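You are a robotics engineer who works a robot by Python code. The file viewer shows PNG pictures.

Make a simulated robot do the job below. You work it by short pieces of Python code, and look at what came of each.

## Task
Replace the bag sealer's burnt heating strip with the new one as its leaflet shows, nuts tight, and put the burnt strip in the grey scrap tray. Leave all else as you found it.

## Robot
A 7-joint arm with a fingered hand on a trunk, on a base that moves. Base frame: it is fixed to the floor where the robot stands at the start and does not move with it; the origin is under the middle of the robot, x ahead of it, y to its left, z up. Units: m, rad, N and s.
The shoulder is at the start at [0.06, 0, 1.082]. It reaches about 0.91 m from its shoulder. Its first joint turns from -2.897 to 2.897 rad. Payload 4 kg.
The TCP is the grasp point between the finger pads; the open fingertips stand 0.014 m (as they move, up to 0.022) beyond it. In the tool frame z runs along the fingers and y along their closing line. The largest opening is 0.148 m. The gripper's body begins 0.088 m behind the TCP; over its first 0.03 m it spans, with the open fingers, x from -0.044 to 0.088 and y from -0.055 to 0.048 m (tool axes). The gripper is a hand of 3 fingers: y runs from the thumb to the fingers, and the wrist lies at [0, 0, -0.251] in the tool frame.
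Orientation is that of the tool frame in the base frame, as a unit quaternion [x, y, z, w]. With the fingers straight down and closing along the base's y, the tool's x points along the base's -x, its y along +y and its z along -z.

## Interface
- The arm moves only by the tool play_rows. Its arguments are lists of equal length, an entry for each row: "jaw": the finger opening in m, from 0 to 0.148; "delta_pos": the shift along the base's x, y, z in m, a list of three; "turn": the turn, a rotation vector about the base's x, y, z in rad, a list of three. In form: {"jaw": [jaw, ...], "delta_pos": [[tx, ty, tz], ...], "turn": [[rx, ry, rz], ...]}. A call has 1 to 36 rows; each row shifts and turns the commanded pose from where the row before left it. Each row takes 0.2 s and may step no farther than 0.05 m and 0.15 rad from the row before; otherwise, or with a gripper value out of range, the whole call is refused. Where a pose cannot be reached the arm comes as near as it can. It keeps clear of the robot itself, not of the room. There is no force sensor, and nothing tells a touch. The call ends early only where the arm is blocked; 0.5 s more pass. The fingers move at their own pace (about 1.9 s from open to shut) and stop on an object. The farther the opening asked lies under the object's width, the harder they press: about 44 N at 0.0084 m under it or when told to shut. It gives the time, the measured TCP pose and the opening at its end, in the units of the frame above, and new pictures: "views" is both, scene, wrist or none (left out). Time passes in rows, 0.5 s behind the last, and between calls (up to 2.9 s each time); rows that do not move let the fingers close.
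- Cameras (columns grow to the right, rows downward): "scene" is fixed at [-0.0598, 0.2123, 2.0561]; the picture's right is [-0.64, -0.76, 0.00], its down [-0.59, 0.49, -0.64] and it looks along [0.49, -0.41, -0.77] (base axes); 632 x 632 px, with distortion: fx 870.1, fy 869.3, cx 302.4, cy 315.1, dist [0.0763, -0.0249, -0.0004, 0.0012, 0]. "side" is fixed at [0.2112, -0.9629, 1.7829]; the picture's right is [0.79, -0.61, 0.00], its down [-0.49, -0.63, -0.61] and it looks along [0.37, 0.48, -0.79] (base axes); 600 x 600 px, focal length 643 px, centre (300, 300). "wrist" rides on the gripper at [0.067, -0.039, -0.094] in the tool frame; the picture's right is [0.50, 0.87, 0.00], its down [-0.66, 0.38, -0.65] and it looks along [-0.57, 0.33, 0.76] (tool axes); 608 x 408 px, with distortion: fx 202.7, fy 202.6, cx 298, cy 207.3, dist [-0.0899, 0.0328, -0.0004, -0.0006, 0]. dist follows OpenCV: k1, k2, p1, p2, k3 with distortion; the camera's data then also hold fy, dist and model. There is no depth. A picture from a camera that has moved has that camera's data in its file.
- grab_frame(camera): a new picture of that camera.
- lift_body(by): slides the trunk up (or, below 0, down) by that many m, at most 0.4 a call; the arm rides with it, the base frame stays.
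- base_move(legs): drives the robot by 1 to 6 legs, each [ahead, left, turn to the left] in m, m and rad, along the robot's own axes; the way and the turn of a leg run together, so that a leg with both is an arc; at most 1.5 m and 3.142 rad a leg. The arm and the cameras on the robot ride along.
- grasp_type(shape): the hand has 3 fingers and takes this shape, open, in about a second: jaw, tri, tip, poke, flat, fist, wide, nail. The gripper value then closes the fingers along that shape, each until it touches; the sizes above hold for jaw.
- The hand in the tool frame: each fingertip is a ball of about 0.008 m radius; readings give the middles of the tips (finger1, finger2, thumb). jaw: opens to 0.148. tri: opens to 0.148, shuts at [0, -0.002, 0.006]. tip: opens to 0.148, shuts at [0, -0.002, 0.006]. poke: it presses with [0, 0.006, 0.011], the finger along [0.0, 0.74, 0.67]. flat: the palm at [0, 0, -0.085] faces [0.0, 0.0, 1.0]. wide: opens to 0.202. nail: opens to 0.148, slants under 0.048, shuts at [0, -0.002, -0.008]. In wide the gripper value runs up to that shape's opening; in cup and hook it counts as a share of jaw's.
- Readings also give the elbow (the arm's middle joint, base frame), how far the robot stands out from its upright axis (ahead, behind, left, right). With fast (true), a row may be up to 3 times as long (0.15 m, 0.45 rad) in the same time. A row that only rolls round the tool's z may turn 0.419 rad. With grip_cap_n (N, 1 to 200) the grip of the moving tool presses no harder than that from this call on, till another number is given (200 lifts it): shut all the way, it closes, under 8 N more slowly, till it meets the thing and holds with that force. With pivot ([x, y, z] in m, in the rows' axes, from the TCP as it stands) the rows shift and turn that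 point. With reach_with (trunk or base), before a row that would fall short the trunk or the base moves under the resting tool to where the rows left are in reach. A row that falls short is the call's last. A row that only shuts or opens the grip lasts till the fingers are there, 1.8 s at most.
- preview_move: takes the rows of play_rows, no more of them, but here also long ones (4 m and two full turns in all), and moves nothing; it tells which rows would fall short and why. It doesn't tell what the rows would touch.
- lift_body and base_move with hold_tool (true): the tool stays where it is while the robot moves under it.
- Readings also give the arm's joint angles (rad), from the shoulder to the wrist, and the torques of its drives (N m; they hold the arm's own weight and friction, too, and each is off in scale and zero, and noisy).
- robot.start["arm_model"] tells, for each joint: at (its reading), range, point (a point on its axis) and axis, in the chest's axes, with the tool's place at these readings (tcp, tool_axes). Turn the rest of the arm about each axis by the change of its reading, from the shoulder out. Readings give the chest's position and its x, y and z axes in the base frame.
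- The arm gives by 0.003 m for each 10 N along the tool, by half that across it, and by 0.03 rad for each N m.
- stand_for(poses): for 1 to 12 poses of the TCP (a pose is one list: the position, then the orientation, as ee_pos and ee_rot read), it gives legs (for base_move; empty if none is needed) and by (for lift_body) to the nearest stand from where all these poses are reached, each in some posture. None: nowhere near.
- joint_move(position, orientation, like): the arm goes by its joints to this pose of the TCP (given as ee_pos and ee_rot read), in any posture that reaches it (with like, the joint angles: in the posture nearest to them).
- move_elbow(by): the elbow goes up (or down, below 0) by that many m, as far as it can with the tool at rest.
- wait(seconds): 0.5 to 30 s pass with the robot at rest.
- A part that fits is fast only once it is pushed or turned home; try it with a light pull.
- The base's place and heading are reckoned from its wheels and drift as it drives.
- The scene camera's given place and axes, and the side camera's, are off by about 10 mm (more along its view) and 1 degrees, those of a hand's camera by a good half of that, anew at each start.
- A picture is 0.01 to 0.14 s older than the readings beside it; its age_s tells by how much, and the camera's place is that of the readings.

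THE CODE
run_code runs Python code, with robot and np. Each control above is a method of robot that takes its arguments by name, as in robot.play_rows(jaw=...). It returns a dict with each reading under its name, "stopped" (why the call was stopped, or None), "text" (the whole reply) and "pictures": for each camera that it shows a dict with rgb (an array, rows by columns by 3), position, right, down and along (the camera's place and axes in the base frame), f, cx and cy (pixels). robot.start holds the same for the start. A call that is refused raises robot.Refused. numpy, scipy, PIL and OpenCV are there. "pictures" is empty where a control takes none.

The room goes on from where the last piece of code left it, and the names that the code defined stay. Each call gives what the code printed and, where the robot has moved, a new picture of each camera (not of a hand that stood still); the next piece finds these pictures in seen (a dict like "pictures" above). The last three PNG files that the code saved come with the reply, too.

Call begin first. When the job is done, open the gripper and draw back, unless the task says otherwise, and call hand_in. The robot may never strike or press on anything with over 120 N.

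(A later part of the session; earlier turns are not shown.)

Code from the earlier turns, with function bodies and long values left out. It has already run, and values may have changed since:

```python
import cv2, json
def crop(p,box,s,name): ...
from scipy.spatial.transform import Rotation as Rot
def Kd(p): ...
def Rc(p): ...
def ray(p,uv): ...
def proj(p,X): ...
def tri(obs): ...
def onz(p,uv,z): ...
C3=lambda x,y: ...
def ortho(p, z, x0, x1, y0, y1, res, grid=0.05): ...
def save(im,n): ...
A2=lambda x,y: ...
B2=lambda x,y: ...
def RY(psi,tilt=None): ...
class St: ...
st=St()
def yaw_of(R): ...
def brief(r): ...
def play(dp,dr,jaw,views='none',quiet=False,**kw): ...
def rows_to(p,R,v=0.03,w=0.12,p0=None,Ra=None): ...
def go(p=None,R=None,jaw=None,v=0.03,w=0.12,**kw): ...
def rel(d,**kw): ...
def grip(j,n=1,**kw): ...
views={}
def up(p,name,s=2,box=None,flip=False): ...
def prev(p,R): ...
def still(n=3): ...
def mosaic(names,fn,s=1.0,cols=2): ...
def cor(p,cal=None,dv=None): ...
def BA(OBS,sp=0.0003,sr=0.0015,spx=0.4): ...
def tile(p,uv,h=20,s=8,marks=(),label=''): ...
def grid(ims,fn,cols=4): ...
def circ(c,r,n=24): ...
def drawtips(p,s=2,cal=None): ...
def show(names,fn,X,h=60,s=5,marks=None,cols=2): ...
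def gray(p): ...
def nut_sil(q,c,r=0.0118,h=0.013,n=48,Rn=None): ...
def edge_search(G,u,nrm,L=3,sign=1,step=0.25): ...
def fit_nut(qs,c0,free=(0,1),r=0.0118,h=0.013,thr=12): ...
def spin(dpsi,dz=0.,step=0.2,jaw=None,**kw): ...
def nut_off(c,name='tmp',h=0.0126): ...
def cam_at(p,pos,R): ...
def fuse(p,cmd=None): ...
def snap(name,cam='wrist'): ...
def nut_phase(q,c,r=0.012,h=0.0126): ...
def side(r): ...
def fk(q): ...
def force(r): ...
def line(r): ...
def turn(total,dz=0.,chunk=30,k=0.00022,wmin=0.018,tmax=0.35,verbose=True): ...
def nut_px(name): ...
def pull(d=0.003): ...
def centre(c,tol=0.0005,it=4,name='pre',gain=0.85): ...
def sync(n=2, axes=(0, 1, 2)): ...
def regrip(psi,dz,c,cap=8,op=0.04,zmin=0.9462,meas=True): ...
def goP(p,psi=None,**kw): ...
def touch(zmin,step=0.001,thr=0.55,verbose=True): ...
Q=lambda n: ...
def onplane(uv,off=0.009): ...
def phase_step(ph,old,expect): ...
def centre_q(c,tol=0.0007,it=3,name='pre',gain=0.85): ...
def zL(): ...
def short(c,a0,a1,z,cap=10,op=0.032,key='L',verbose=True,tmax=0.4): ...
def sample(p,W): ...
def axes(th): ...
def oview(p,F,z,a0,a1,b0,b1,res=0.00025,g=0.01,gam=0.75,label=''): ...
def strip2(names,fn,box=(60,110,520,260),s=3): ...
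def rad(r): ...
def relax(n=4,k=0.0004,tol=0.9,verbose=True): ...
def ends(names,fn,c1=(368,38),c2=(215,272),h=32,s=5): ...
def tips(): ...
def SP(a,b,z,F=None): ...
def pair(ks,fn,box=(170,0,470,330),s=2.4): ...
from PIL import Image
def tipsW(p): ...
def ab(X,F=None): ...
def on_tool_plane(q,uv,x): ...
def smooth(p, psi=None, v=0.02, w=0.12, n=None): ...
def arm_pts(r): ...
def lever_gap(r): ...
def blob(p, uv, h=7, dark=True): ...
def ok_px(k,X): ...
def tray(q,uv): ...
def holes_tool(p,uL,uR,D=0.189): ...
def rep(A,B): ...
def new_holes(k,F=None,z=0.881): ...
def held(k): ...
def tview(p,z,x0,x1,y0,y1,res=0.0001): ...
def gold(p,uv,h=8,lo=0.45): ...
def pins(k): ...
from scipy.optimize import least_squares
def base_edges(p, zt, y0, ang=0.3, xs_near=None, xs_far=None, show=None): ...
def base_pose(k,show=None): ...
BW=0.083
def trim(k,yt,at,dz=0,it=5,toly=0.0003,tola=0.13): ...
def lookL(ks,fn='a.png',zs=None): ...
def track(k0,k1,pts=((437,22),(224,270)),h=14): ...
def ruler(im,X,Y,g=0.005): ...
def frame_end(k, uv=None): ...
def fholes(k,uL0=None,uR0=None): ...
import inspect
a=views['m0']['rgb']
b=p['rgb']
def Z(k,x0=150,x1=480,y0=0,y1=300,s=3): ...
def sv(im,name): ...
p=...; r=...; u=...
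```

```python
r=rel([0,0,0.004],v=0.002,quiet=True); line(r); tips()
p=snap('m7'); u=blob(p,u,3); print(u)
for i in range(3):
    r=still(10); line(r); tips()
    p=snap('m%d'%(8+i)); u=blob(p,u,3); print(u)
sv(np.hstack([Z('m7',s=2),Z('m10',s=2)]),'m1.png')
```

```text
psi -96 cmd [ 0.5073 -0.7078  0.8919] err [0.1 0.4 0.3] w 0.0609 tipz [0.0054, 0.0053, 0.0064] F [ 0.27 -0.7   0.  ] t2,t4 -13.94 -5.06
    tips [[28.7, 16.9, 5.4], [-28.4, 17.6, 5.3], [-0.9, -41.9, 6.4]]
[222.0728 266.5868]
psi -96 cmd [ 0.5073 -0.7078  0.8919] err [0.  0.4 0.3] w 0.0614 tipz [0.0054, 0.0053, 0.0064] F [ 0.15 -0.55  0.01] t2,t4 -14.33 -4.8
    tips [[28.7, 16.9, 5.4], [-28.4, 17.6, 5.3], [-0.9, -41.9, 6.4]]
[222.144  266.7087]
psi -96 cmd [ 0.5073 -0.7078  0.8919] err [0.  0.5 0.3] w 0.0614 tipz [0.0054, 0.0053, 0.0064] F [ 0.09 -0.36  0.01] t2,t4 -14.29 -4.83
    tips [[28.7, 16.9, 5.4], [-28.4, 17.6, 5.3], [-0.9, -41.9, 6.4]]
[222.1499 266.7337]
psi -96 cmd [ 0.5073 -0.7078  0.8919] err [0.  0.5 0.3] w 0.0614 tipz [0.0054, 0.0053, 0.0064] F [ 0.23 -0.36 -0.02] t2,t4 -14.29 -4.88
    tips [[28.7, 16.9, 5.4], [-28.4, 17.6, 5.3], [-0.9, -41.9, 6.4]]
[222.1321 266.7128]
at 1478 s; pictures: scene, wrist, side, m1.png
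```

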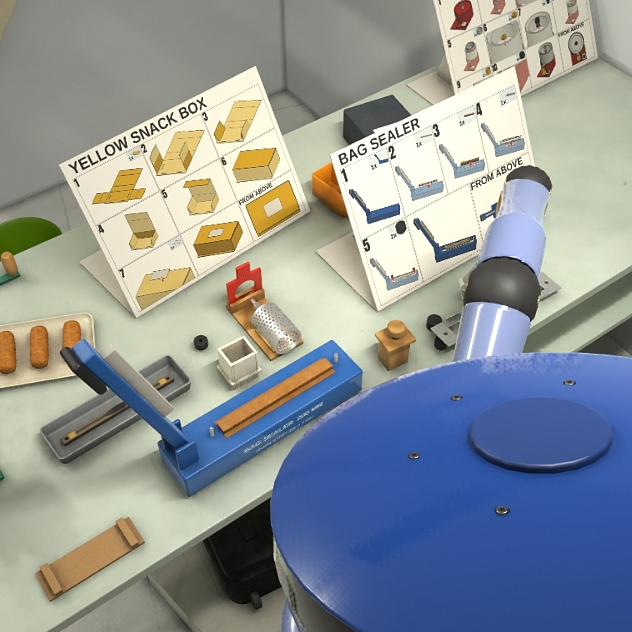

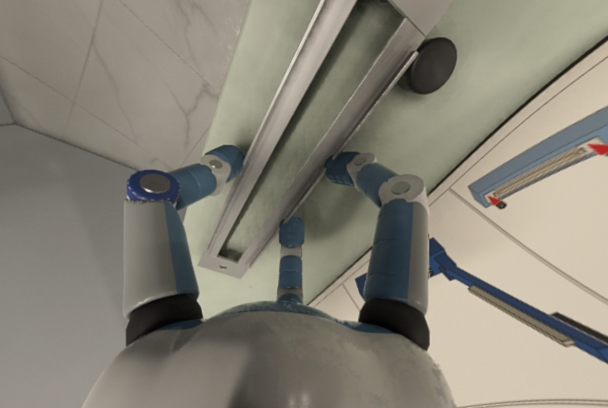

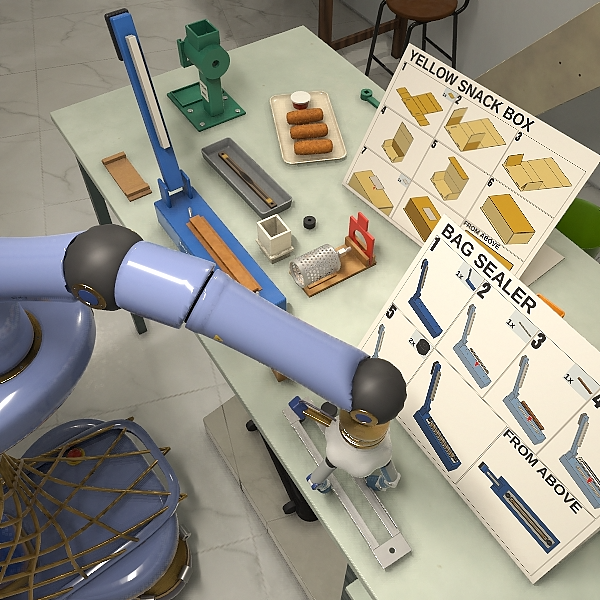

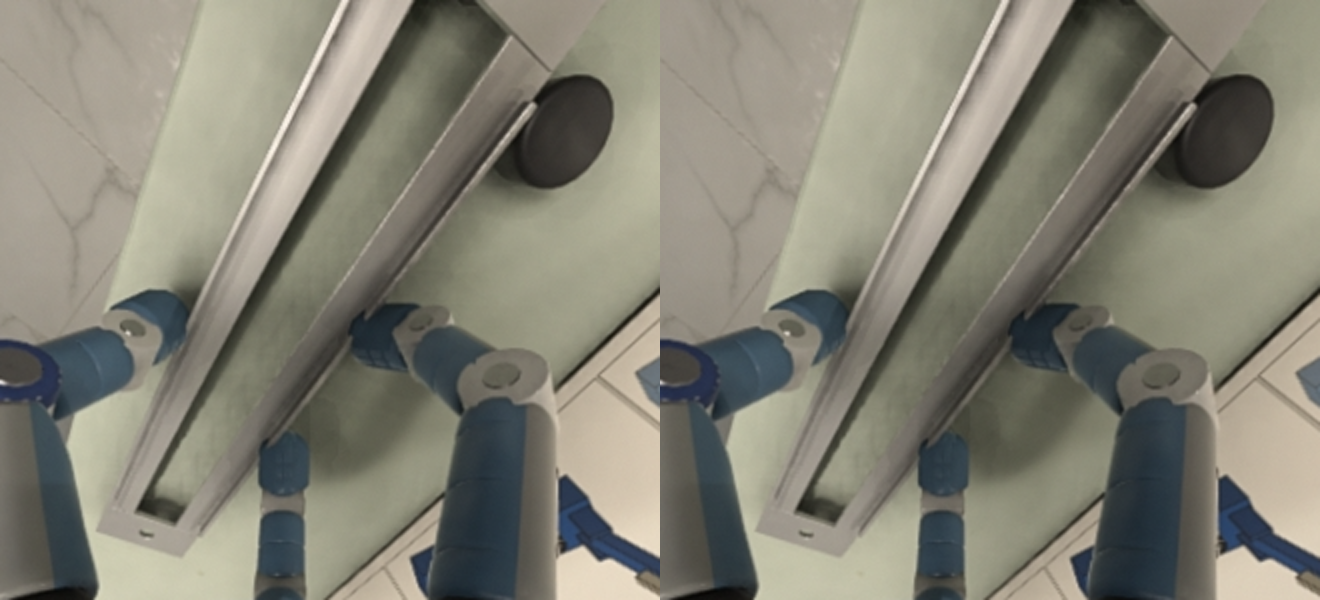

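```python
def smoothR(p,R,n):
    d=np.array(p)-st.p; a=(R*st.R.inv()).as_rotvec()
    u=np.linspace(0,1,n+1); s=np.diff(3*u**2-2*u**3)
    return play([d*k for k in s],[a*k for k in s],[st.jaw]*n,quiet=True)
r=smoothR([0.507,-0.7078,0.915],st.R,6); 
r=smoothR([0.507,-0.69,0.975],RY(-96.5),14); st.psi=-96.5; line(r); tips()
p=snap('m11'); u=blob(p,u,3); print(u)
print(st.R.as_quat(), r['ee_rot'])
```

```text
psi -96 cmd [ 0.507 -0.69   0.975] err [-0.8 -1.5 -0.2] w 0.0614 tipz [0.0054, 0.0053, 0.0064] F [-0.28  0.14 -0.03] t2,t4 -13.09 -4.78
    tips [[28.7, 16.9, 5.4], [-28.4, 17.6, 5.3], [-0.9, -41.9, 6.4]]
[222.0389 266.7519]
[ 0.7461  0.6659 -0.     -0.    ] [0.746, 0.666, -0.001, 0.0]
at 1483 s; pictures: scene, wrist, side
```

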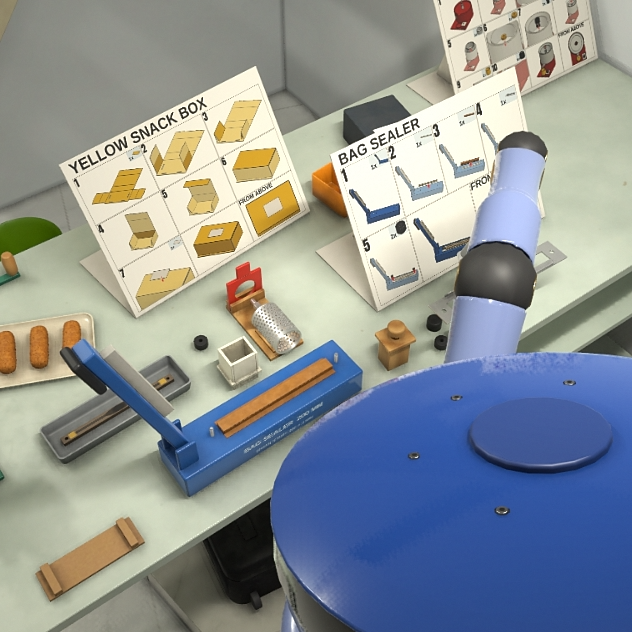

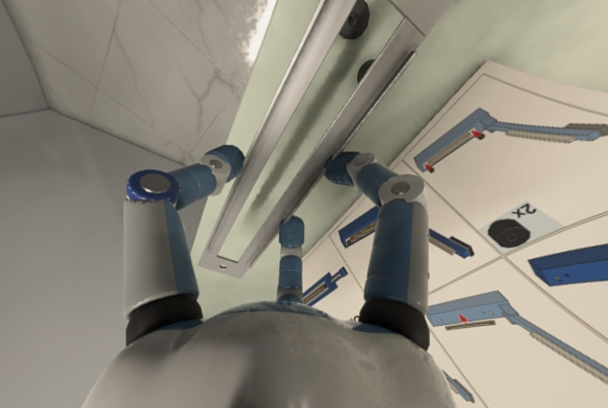

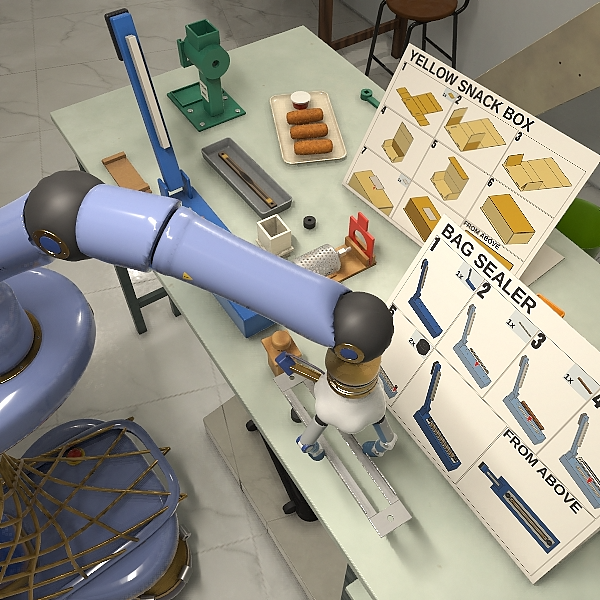

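```python
r=smooth([0.56,-0.50,0.978],-95.5,v=0.016)
p=snap('m12'); u=blob(p,u,3); print(u)
r=smooth([0.5925,-0.2845,0.972],-94.36,v=0.016); line(r); tips()
p=snap('m13'); u=blob(p,u,3); print(u)
sv(Z('m13'),'m1.png')
```

```text
[222.0769 266.7182]
psi -94 cmd [ 0.5925 -0.2845  0.972 ] err [ 0.7 -3.4 -0.3] w 0.0592 tipz [0.0047, 0.0051, 0.0063] F [ 0.04 -0.44 -0.03] t2,t4 -8.31 -4.45
    tips [[26.4, 19.1, 4.7], [-28.5, 20.4, 5.1], [0.0, -41.6, 6.3]]
[223.7582 266.7334]
at 1492 s; pictures: scene, wrist, side, m1.png
```

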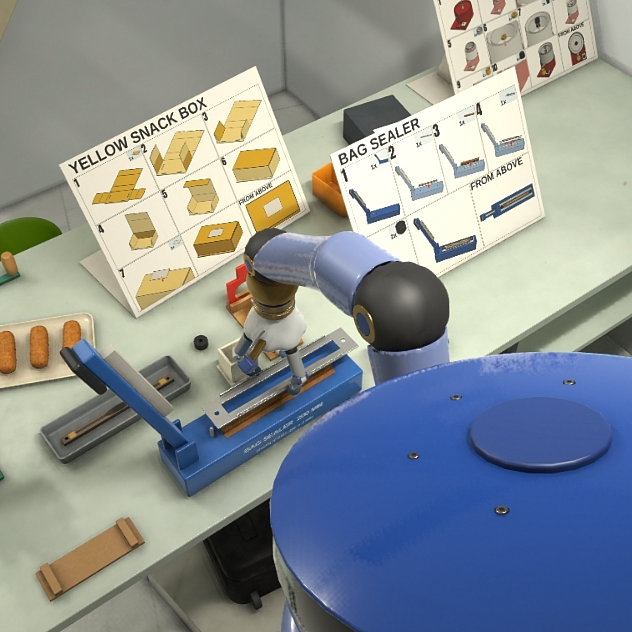

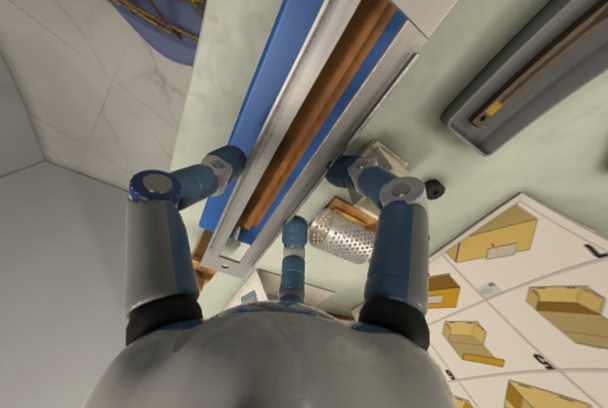

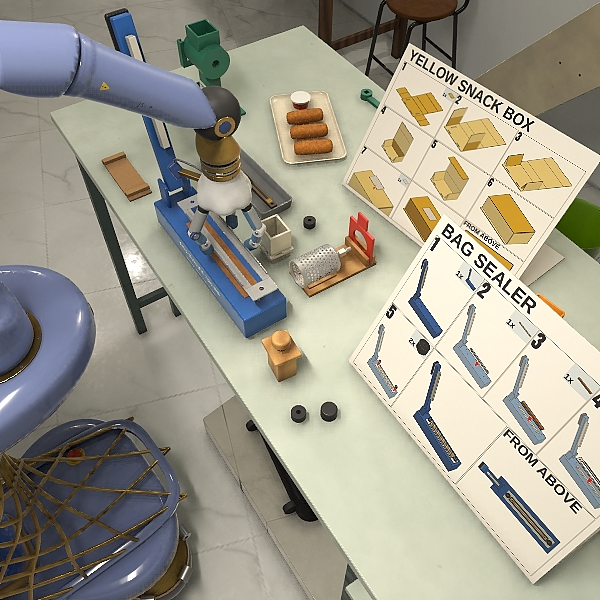

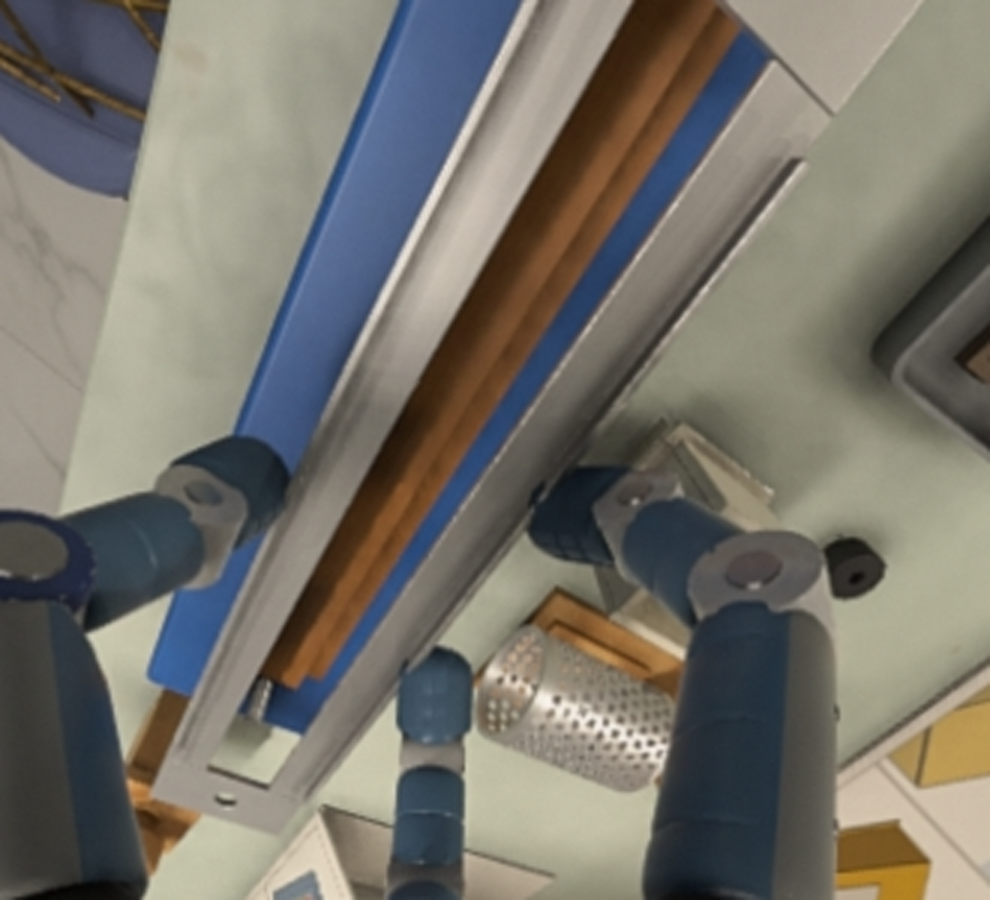

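```python
print(BW)
im,X,Y=tview(views['m13'],0.0077,-0.14,0.125,-0.045,0.025,0.0002)
save(ruler(im,X,Y),'m1.png')
```

```text
0.083
at 1492 s; pictures: m1.png
```

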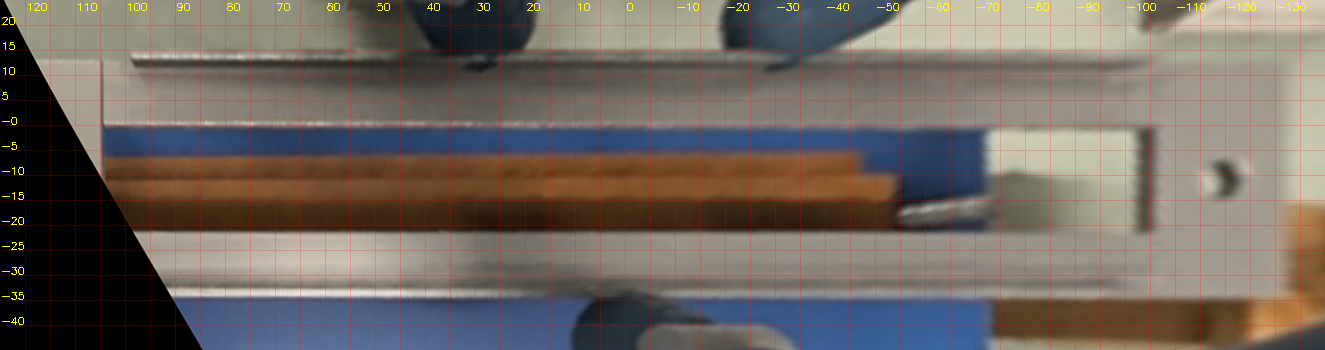

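```python
b=sync(3); print(b,st.p)
p=snap('m14'); u=blob(p,u,3); print(u)
ims=[]
for z in (0.0077,st.p[2]-0.929,st.p[2]-0.919):
    im,X,Y=tview(p,z,-0.14,0.125,-0.06,0.035,0.0002); ims.append(ruler(im,X,Y))
save(np.vstack(ims),'m1.png')
q=cor(p)
for nm,Xw in [('R',SP(-0.1195,-0.0007,0.94)),('L',SP(0.1202,0.0007,0.94))]:
    print(nm,(q['ee_R'].inv().apply(Xw-q['ee_pos'])*1000).round(1),proj(q,Xw))
```

```text
[-0.0003 -0.0018  0.001 ] [ 0.5922 -0.2863  0.9732]
[224.5334 266.2129]
R [-108.4  -12.    32.3] [[232.6857 241.5453]]
L [131.3 -12.7  33.9] [[418.0056 -82.9581]]
at 1494 s; pictures: scene, wrist, side, m1.png
```

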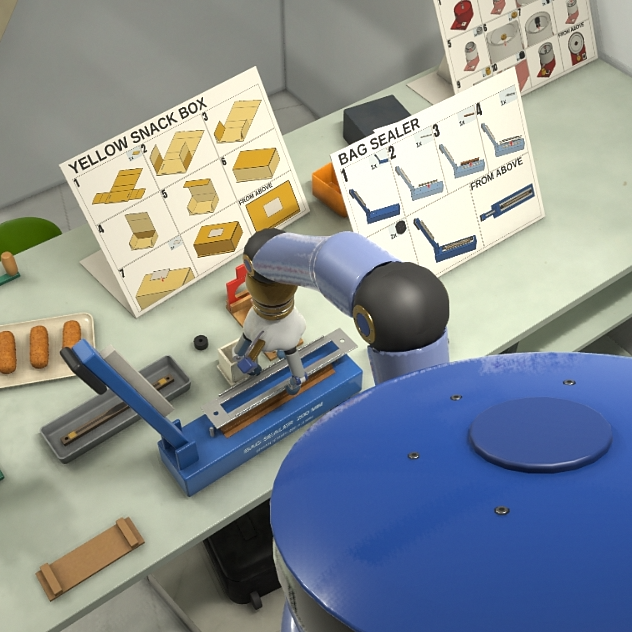

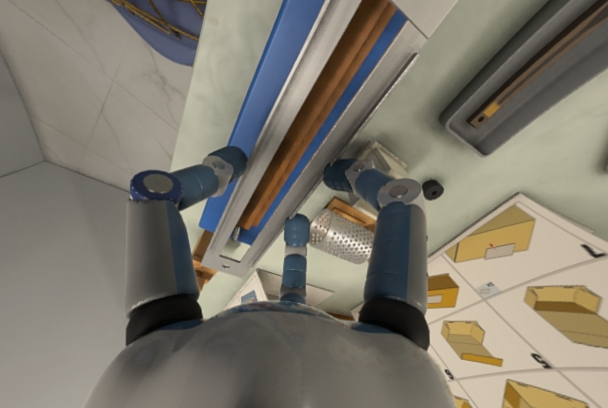

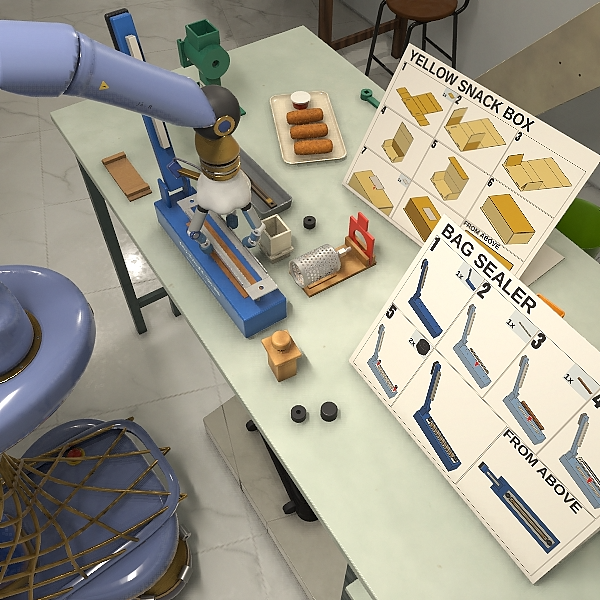

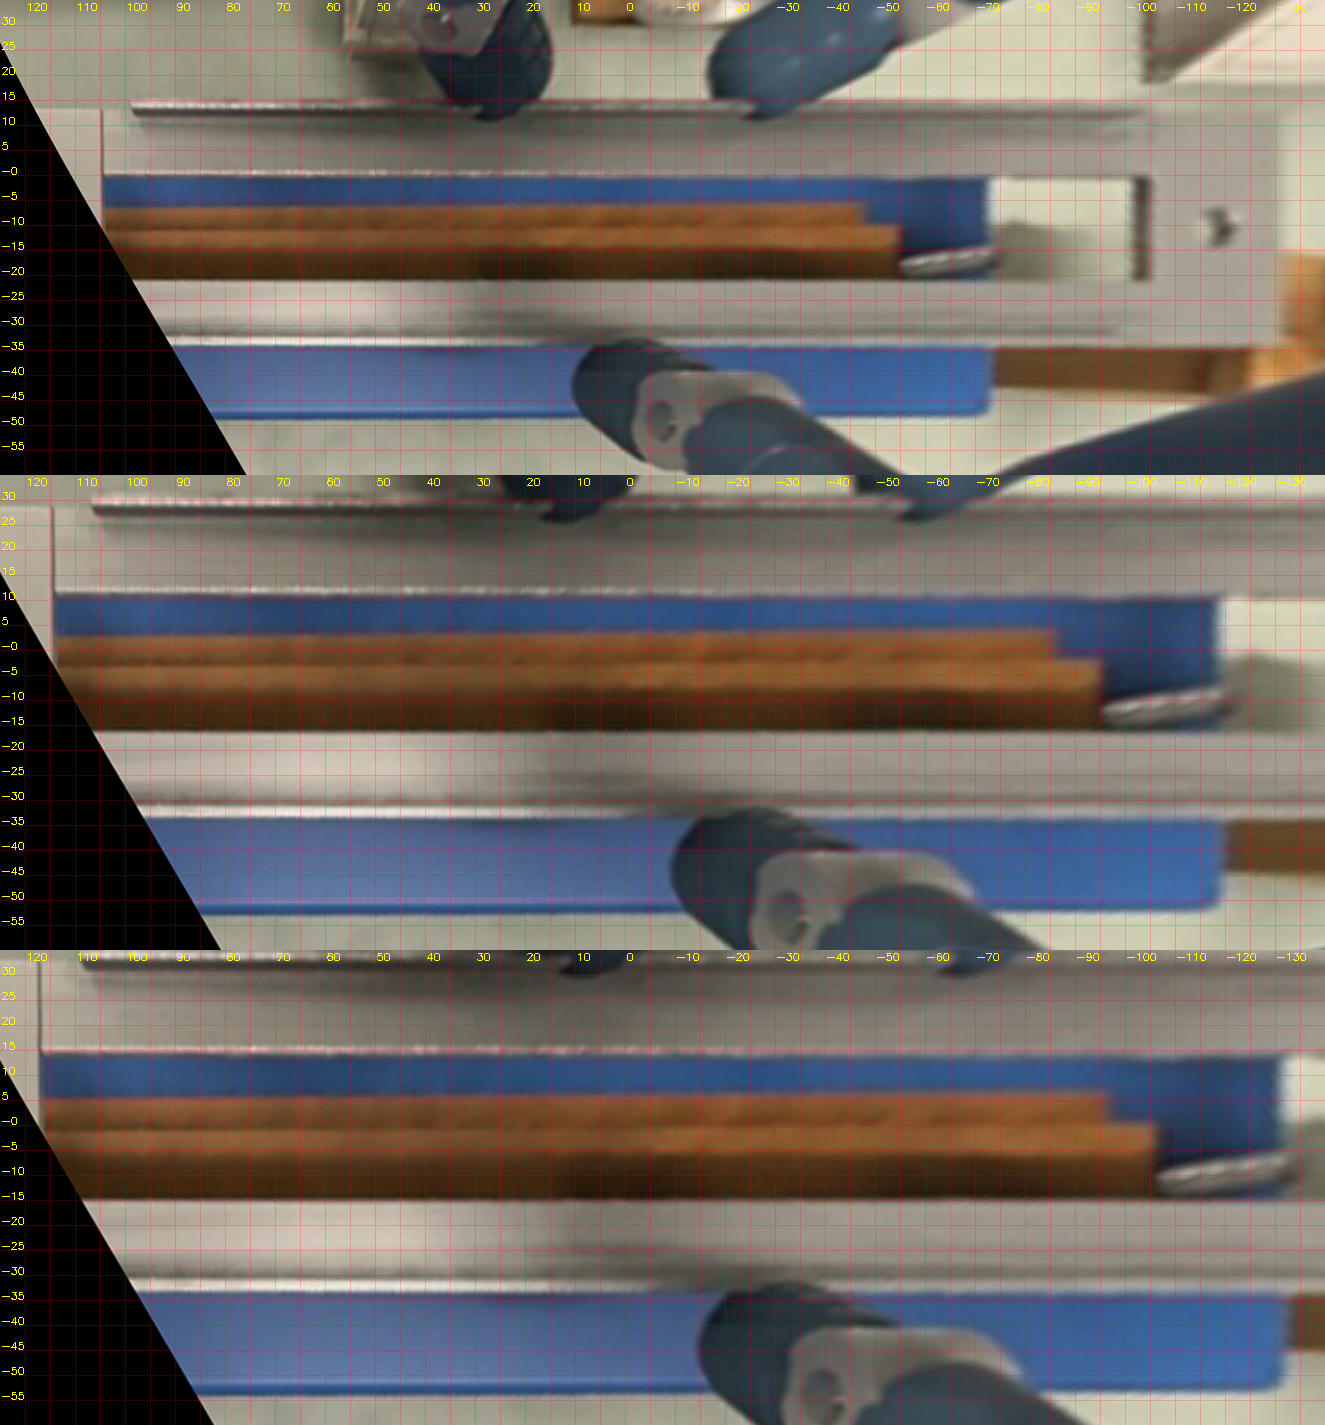

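```python
def edge_line(p,z,y0,xr,feat,sgn,w=0.003,res=0.0002,mind=12,skip=()):
    im,X,Y=tview(p,z,-0.135,0.125,y0-0.008,y0+0.008,res); f=cv2.GaussianBlur(feat(im.astype(float)),(0,0),1.5); pts=[]
    for x in np.arange(xr[0],xr[1],0.002):
        if any(a<x<b for a,b in skip): continue
        c=int((X[0]-x)/res); r=int(round((Y[0]-y0)/res)); n=int(w/res)
        col=f[r-n:r+n+1,c-2:c+3].mean(1); ys=Y[r-n:r+n+1]
        g=-sgn*np.gradient(col)      # sgn=+1: feature is higher on the +y side
        i=int(np.argmax(g[3:-3]))+3; ww=g[i-3:i+4].clip(0)
        if ww.sum()<mind: continue
        pts.append((x,(ww*ys[i-3:i+4]).sum()/ww.sum()))
    pts=np.array(pts); s=least_squares(lambda c:(c[0]+c[1]*pts[:,0]-pts[:,1])*1000,[np.median(pts[:,1]),0],loss='cauchy',f_scale=0.15)
    return s.x[0],np.degrees(s.x[1]),len(pts),np.median(np.abs(s.fun))
BL=lambda f:f[...,2]-0.5*(f[...,0]+f[...,1]); GR=lambda f:f.mean(2); 
def meas(k,zf=0.0077,yf=-0.0106,ys=-0.012):
    p=views[k]; zt=p['cmd'][2]-0.919
    S=edge_line(p,zt,ys-0.0415,(-0.12,0.08),BL,+1,skip=[(-0.095,-0.01)])
    N=edge_line(p,zf,yf-0.0105,(-0.04,0.095),lambda f:f[...,2],-1,w=0.002)
    O=edge_line(p,zf,yf-0.0235,(-0.068,0.085),BL,-1,w=0.002,skip=[(-0.035,0.014)])
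    print(k,'sealer y %.2f ang %.2f (%d %.2f)'%(S[0]*1000+41.5,*S[1:]),'| window y %.2f ang %.2f (%d %.2f)'%(N[0]*1000+10.5,*N[1:]),'| outer y %.2f ang %.2f (%d %.2f)'%(O[0]*1000+23.5,*O[1:]))
    return S,N,O
tips()
meas('m13');meas('m14')
r=smooth(st.p+st.R.apply([0.010,-0.0012,0])+[0,0,0.9565-st.p[2]],st.psi+0.3,v=0.006); line(r); tips()
p=snap('m15'); u=blob(p,u,3); print(u); meas('m15')
ims=[]
for z in (0.0077,st.p[2]-0.940,st.p[2]-0.919):
    im,X,Y=tview(p,z,-0.14,0.125,-0.06,0.035,0.0002); ims.append(ruler(im,X,Y))
save(np.vstack(ims),'m1.png')
```

```text
tips [[25.1, 19.7, 4.5], [-24.1, 20.2, 4.8], [0.3, -39.6, 7.1]]
m13 sealer y -12.16 ang -0.25 (58 0.06) | window y -10.81 ang -0.00 (68 0.01) | outer y -11.08 ang 0.09 (53 0.03)
m14 sealer y -12.18 ang -0.27 (58 0.06) | window y -10.53 ang -0.03 (68 0.05) | outer y -10.72 ang 0.08 (53 0.02)
psi -94 cmd [ 0.5918 -0.2762  0.9565] err [ 0.1 -0.1 -0.4] w 0.0589 tipz [0.0046, 0.0053, 0.0071] F [0.56 0.05 0.02] t2,t4 -8.84 -4.35
    tips [[27.3, 19.8, 4.6], [-26.8, 20.4, 5.3], [0.3, -39.6, 7.1]]
[225.1193 261.8018]
m15 sealer y -10.36 ang 0.18 (58 0.05) | window y -10.86 ang 0.29 (68 0.03) | outer y -10.89 ang 0.18 (53 0.05)
at 1495 s; pictures: scene, wrist, side, m1.png
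```

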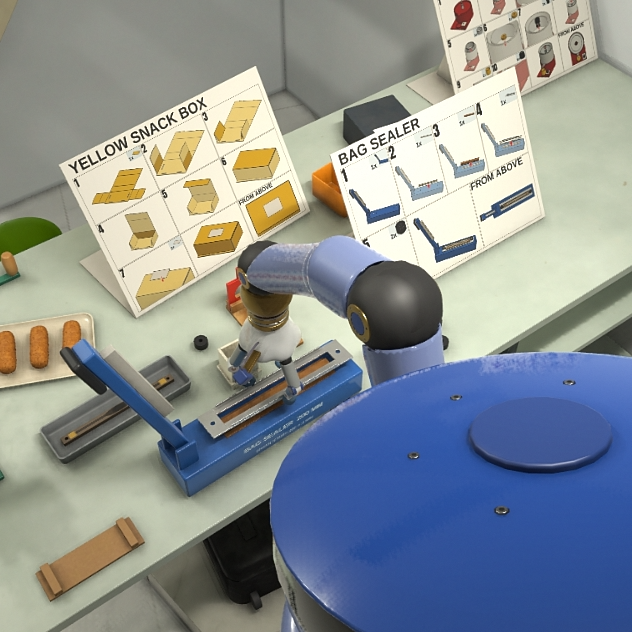

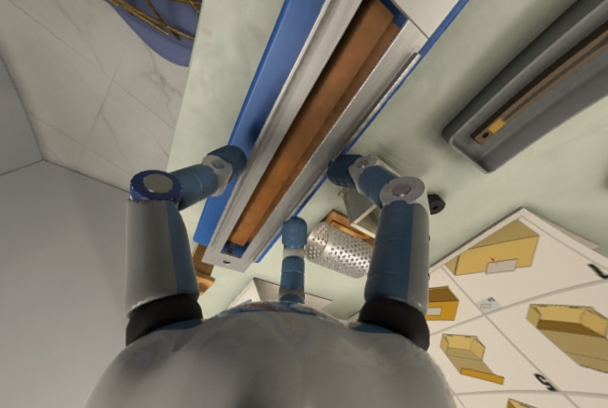

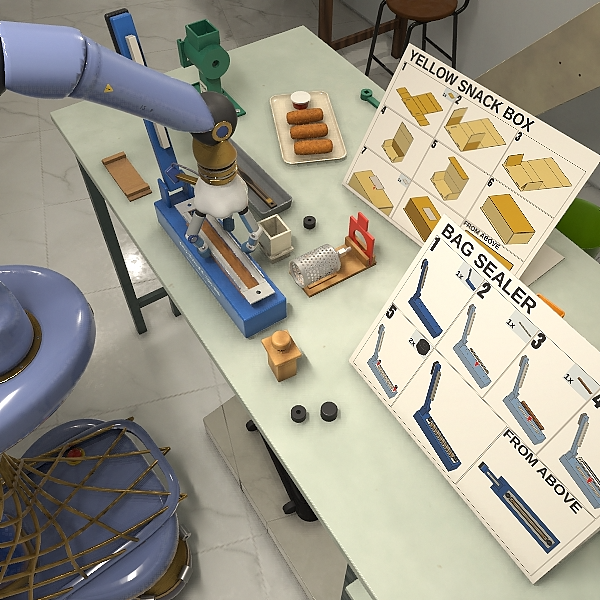

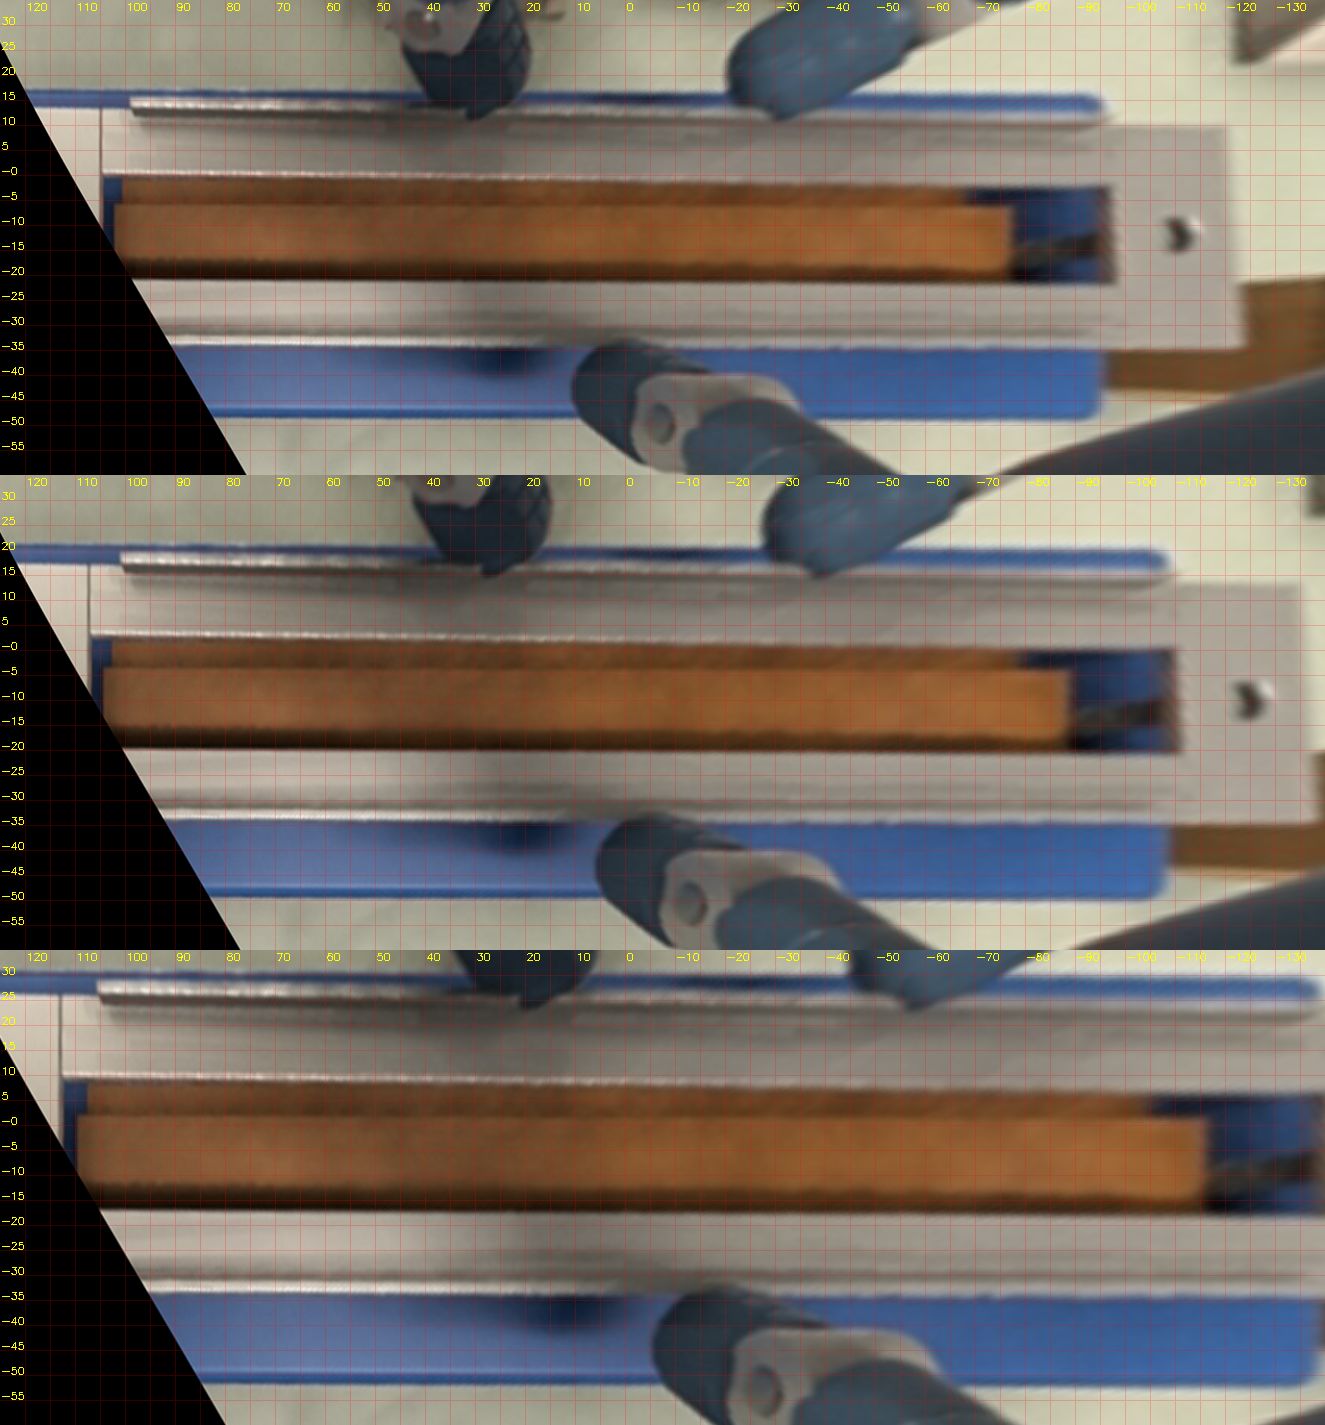

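```python
print(base_pose('m15'))
def Zs(k,box,s):
    x0,y0,x1,y1=box; return cv2.resize(views[k]['rgb'][y0:y1,x0:x1],None,fx=s,fy=s,interpolation=cv2.INTER_CUBIC)
def tpx(k,P):
    q=cor(views[k]); return proj(q,q['ee_pos']+q['ee_R'].apply(np.atleast_2d(P)))
def fmodel(v):
    R=Rot.from_rotvec(np.radians(v[3:6])); 
    return lambda P: R.apply(np.atleast_2d(P))+np.array(v[:3])/1000
def draw(k,v,box,s,stud=None):
    im=Zs(k,box,s).copy(); M=fmodel(v)
    def pl(P,c,MM=M):
        uv=tpx(k,MM(P)); pts=((uv-box[:2]+0.5)*s-0.5); cv2.polylines(im,[np.round(pts*16).astype(np.int32)],False,c,1,cv2.LINE_AA,4)
    def rect(a,b):
        C=np.array([[a,b,0],[-a,b,0],[-a,-b,0],[a,-b,0],[a,b,0]]); return np.vstack([np.linspace(C[i],C[i+1],30) for i in range(4)])
    pl(rect(0.132,0.0235),(255,0,0)); pl(rect(0.105,0.0105),(255,0,0))
    t=np.linspace(0,2*np.pi,40)
    for a in (-0.12,0.12): pl(np.c_[a+0.0039*np.cos(t),0.0039*np.sin(t),0*t],(255,0,0))
    if stud is not None:
        for S in stud:
            for dz in (0,0.01,0.02): pl(np.c_[S[0]+0.003*np.cos(t),S[1]+0.003*np.sin(t),0*t+S[2]+dz],(0,255,0),lambda P:P)
    return im
v13=[1.3,-10.7,7.7,0,0,0.05]; v15=[0.8,-10.7,7.9,0,2.7,0.0]
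b1=np.array([190,220,270,290]); b2=np.array([350,0,450,80])
im=np.vstack([np.hstack([draw(k,v,b1,8,s),cv2.resize(draw(k,v,b2,7),(700,560))]) for k,v,s in (('m13',v13,[(-0.1085,-0.0116,0.033)]),('m15',v15,[(-0.1185,-0.0107,0.0165)]))])
save(im,'m1.png')
```

```text
m15 y -10.52 z 38.97 (arm 37.21) ang near 0.19 far 0.32 n 69 24 res 0.05 0.13
(np.float64(-0.010523887771581777), np.float64(0.03896854759024575), np.float64(0.18766057872717687), np.float64(0.3174850969675963))
at 1495 s; pictures: m1.png
```

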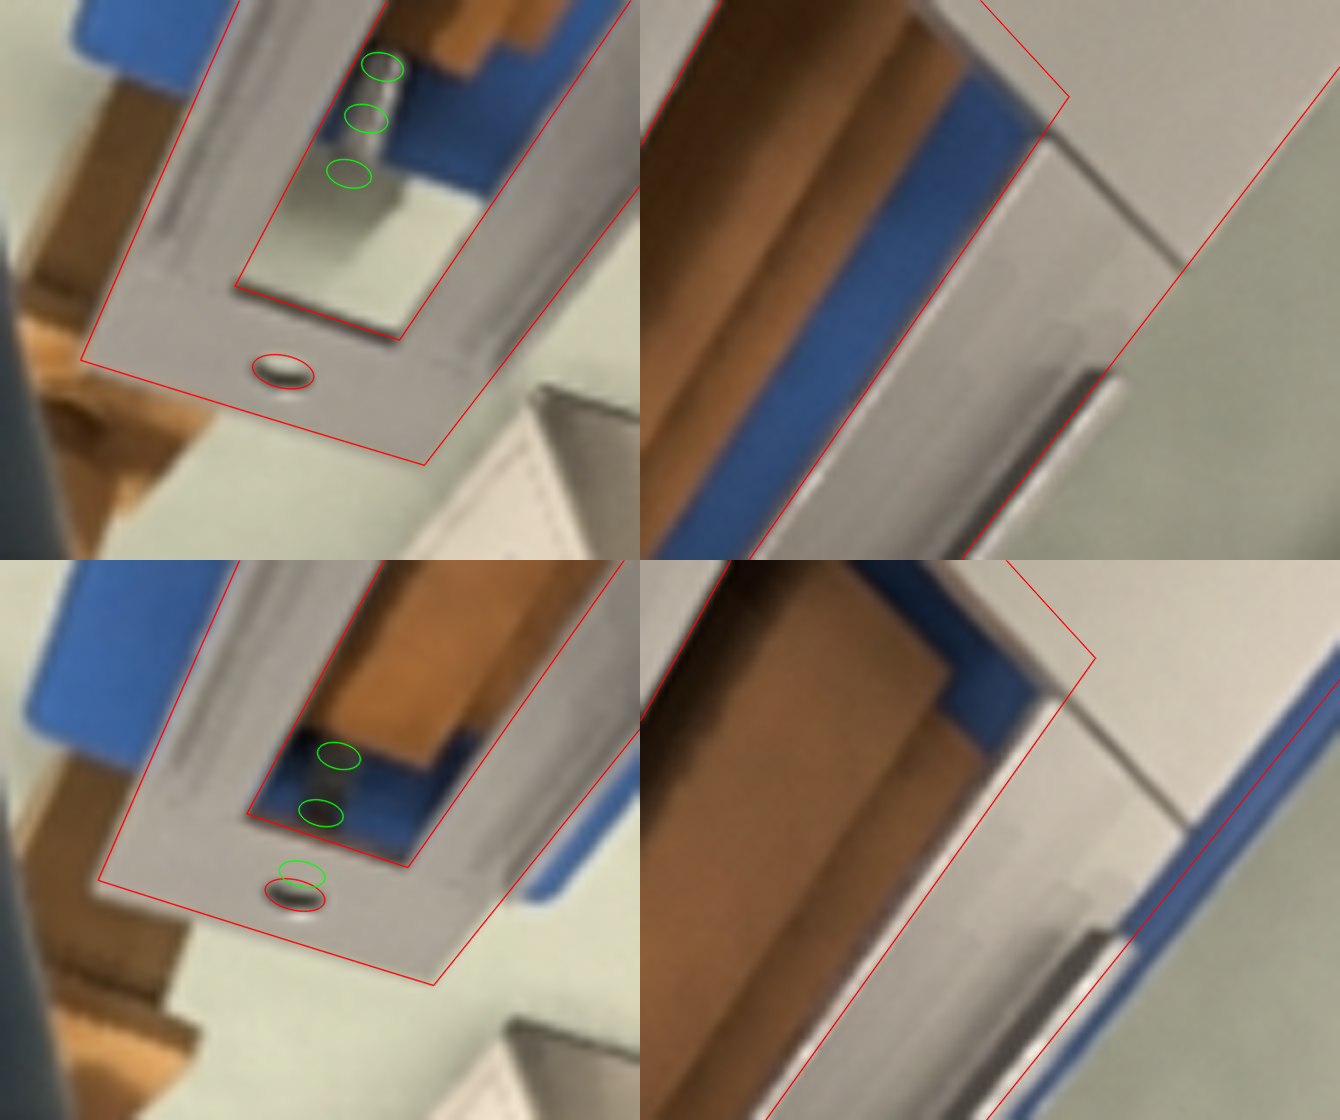

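```python
from scipy.ndimage import map_coordinates
T_=0.002
def fedges():
    E=[]
    for x in np.arange(-0.10,0.098,0.004): E.append((0,[x,-0.0105,0],[0,1,0]))
    for x in np.arange(-0.096,0.102,0.004): E.append((1,[x,0.0105,T_],[0,-1,0]))
    for x in np.r_[np.arange(-0.128,-0.04,0.004),np.arange(0.016,0.086,0.004)]: E.append((2,[x,-0.0235,T_],[0,-1,0]))
    for x in np.r_[np.arange(-0.129,-0.108,0.002),np.arange(0.108,0.122,0.002)]: E.append((3,[x,0.0235,0],[0,1,0]))
    for y in np.arange(-0.02,0.021,0.003): E.append((4,[-0.132,y,0],[-1,0,0]))
    for y in np.arange(-0.003,0.009,0.0015): E.append((5,[0.105,y,T_],[-1,0,0]))
    return E
FE=fedges()
def ffit(k,v0,off=None,its=3,w0=3.0,verbose=True):
    img=views[k]['rgb'].astype(float); v=np.array(v0,float); ids=np.array([e[0] for e in FE]); P=np.array([e[1] for e in FE]); N=np.array([e[2] for e in FE],float)
    Tn=np.cross(N,[0,0,1])
    for it in range(its):
        M=fmodel(v); uv=tpx(k,M(P)); t=tpx(k,M(P+Tn*0.001))-uv; t/=np.linalg.norm(t,axis=1)[:,None]; n=np.c_[-t[:,1],t[:,0]]
        sg=np.sign(((tpx(k,M(P+N*0.001))-uv)*n).sum(1)); n*=sg[:,None]
        w=w0 if it==0 else 2.0; s=np.arange(-w-1,w+1.01,0.25); obs=[];ok=[]
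        for i in range(len(P)):
            pts=uv[i]+s[:,None]*n[i]
            if pts[:,1].min()<1: obs.append(uv[i]); ok.append(False); continue
            c=np.mean([np.stack([map_coordinates(img[...,ch],[(pts+j*t[i])[:,1],(pts+j*t[i])[:,0]],order=1,mode='nearest') for ch in range(3)],1) for j in (-1,0,1)],0)
            g=np.linalg.norm(np.gradient(c,axis=0),axis=1)*4; g=np.convolve(g,np.ones(3)/3,'same'); j=int(np.argmax(g[4:-4]))+4; ww=(g[j-4:j+5]-0.5*g[j]).clip(0)
            obs.append(uv[i]+n[i]*(ww*s[j-4:j+5]).sum()/ww.sum()); ok.append(g[j]>10)
        obs=np.array(obs); ok=np.array(ok)
        f=lambda vv:(((obs-tpx(k,fmodel(vv)(P)))*n).sum(1)-(0 if off is None else off[ids]))[ok]
        S=least_squares(f,v,loss='cauchy',f_scale=0.25,x_scale=1.0,diff_step=None); v=S.x
    M=fmodel(v); R_,L_=M([-0.12,0,0])[0]*1000,M([0.12,0,0])[0]*1000
    if verbose: print(k,'v',v.round(2),'R',R_.round(1),'L',L_.round(1),'res',[round(float(np.median(S.fun[ids[ok]==j])),2) if (ids[ok]==j).any() else None for j in range(6)],'mad %.2f'%np.median(np.abs(S.fun)))
    return v
for k in ['m10','m11','m12','m13','m14']: v=ffit(k,v13)
v15=ffit('m15',[0.8,-10.7,9,1.5,2.7,0.0],its=5)
im=np.vstack([np.hstack([draw(k,v,b1,8,s),cv2.resize(draw(k,v,b2,7),(700,560))]) for k,v,s in (('m14',v,[(-0.1085,-0.0116,0.033)]),('m15',v15,[(-0.1185,-0.0107,0.0165)]))])
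save(im,'m1.png')
```

```text
m10 v [ -0.28 -12.55   5.89  -1.38   0.37   0.22] R [-120.3  -13.     6.7] L [119.7 -12.1   5.1] res [-0.05, -0.17, -0.21, -0.06, 0.0, 0.02] mad 0.20
m11 v [  0.29 -12.5    6.97  -0.46  -0.18   0.26] R [-119.7  -13.     6.6] L [120.3 -12.    7.3] res [-0.06, -0.01, -2.02, 0.06, -0.02, 0.0] mad 0.12
m12 v [  0.03 -12.58   6.67  -0.5    0.02   0.2 ] R [-120.   -13.     6.7] L [120.  -12.2   6.6] res [0.05, 0.04, -0.04, 0.04, 0.01, -0.02] mad 0.12
m13 v [ -0.35 -10.99   6.24  -1.25   0.61   0.1 ] R [-120.3  -11.2    7.5] L [119.6 -10.8   5. ] res [-0.04, -0.06, 0.04, -0.05, -0.09, 0.0] mad 0.12
m14 v [ -0.27 -10.61   6.71  -0.79   0.66   0.09] R [-120.3  -10.8    8.1] L [119.7 -10.4   5.3] res [-0.08, -0.06, -0.01, -1.71, -0.07, -0.02] mad 0.11
m15 v [ -0.56 -10.94   7.55   1.96   2.73  -0.05] R [-120.4  -10.9   13.3] L [119.3 -11.    1.8] res [-0.02, -0.06, -0.15, -0.13, -0.02, -0.01] mad 0.10
at 1495 s; pictures: m1.png
```

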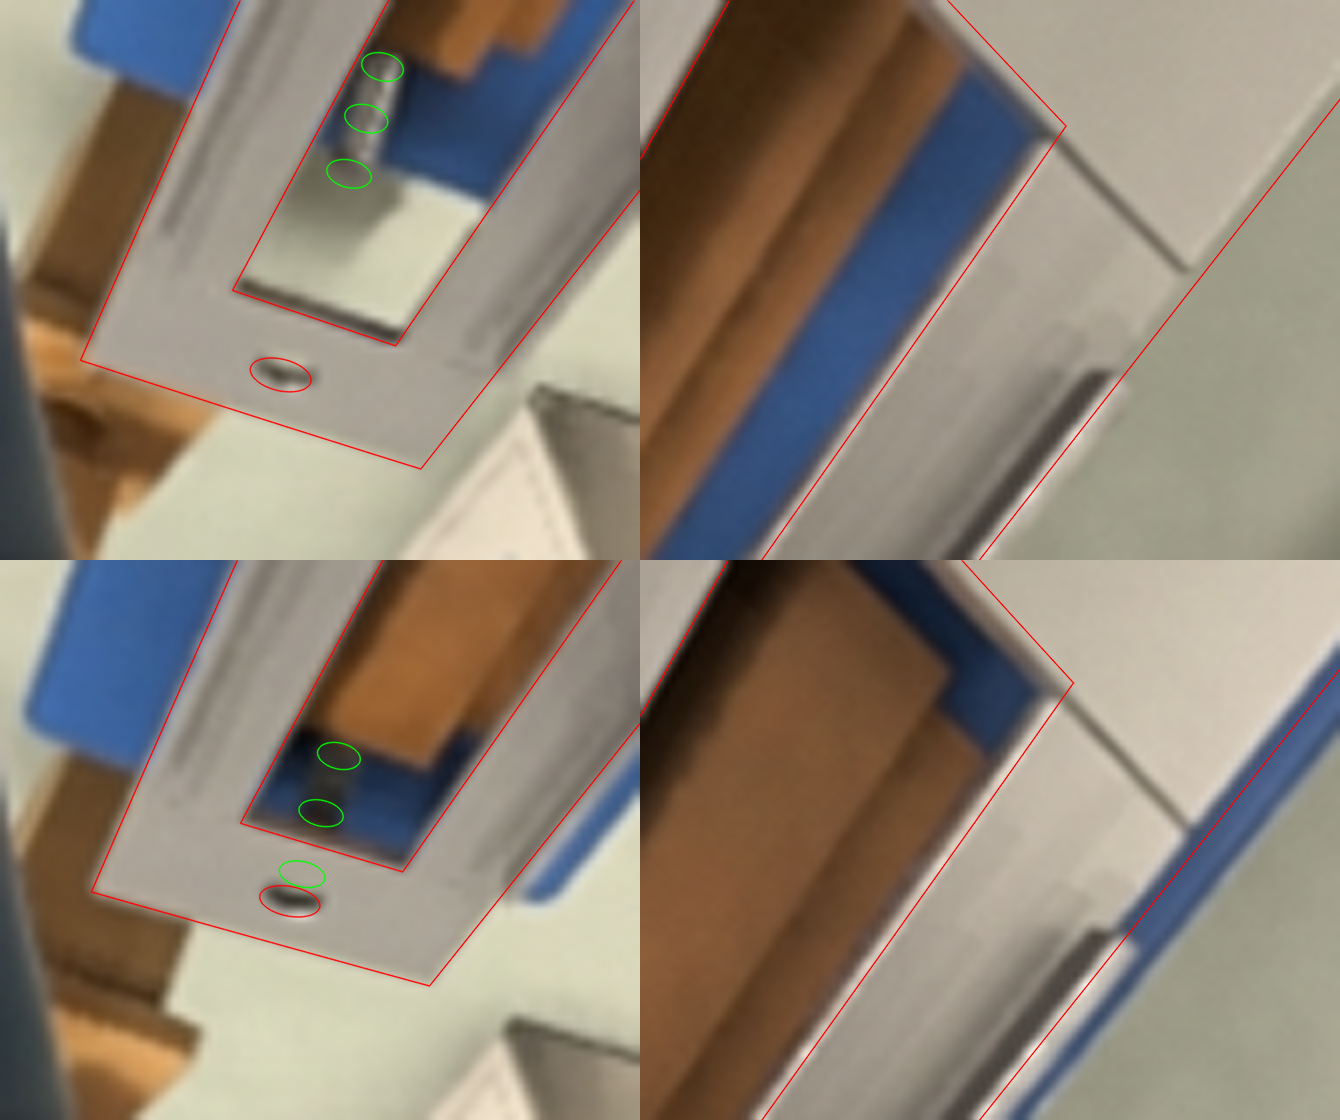

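```python
def chk(k,v0):
    p=snap(k); v=ffit(k,v0,its=5); zt=st.p[2]-0.919
    try: ym,z,an,af=base_pose(k)
    except Exception as e: print('bp fail',e)
    S=edge_line(p,zt,-0.011-0.0415,(-0.12,0.08),BL,+1,skip=[(-0.095,-0.01)]); y=S[0]*1000+41.5; s=np.radians(S[1])*120
    print('   studs y R %.1f L %.1f'%(y-s,y+s),'stud top z %.1f'%((st.p[2]-0.94)*1000)); return v
def show(k,v,xs=0.002):
    zs=views[k]['cmd'][2]-0.94
    ims=[]
    for z in (views[k]['cmd'][2]-0.929,):
        im,X,Y=tview(views[k],z,-0.143,0.125,-0.06,0.035,0.0002); ims.append(ruler(im,X,Y)[:,:1340])
    a=np.hstack([Zs(k,b1,8),cv2.resize(Zs(k,b2,7),(700,560))])
    save(np.vstack([a]+ims),'m1.png')
r=goP(st.p+st.R.apply([0.0028,0.0004,0]),st.psi-0.2,v=0.0015); line(r); tips()
v=chk('m16',v15); show('m16',v)
```

```text
psi -94 cmd [ 0.5924 -0.2734  0.9565] err [ 0.9 -1.  -0.3] w 0.056 tipz [0.0051, 0.0062, 0.0067] F [ 0.12 -0.    0.05] t2,t4 -8.4 -4.18
    tips [[28.9, 17.7, 5.1], [-29.7, 17.8, 6.2], [0.5, -37.4, 6.7]]
m16 v [-11.57  -9.23  11.86 -10.39   2.15   0.79] R [-131.5  -10.5   16.5] L [108.3  -8.    7.2] res [0.0, -0.34, -0.01, -0.16, -1.66, 0.01] mad 0.11
m16 y -10.98 z 38.55 (arm 37.04) ang near 0.18 far 0.36 n 67 81 res 0.06 0.06
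   studs y R -11.3 L -10.5 stud top z 16.5
at 1496 s; pictures: scene, wrist, side, m1.png
```

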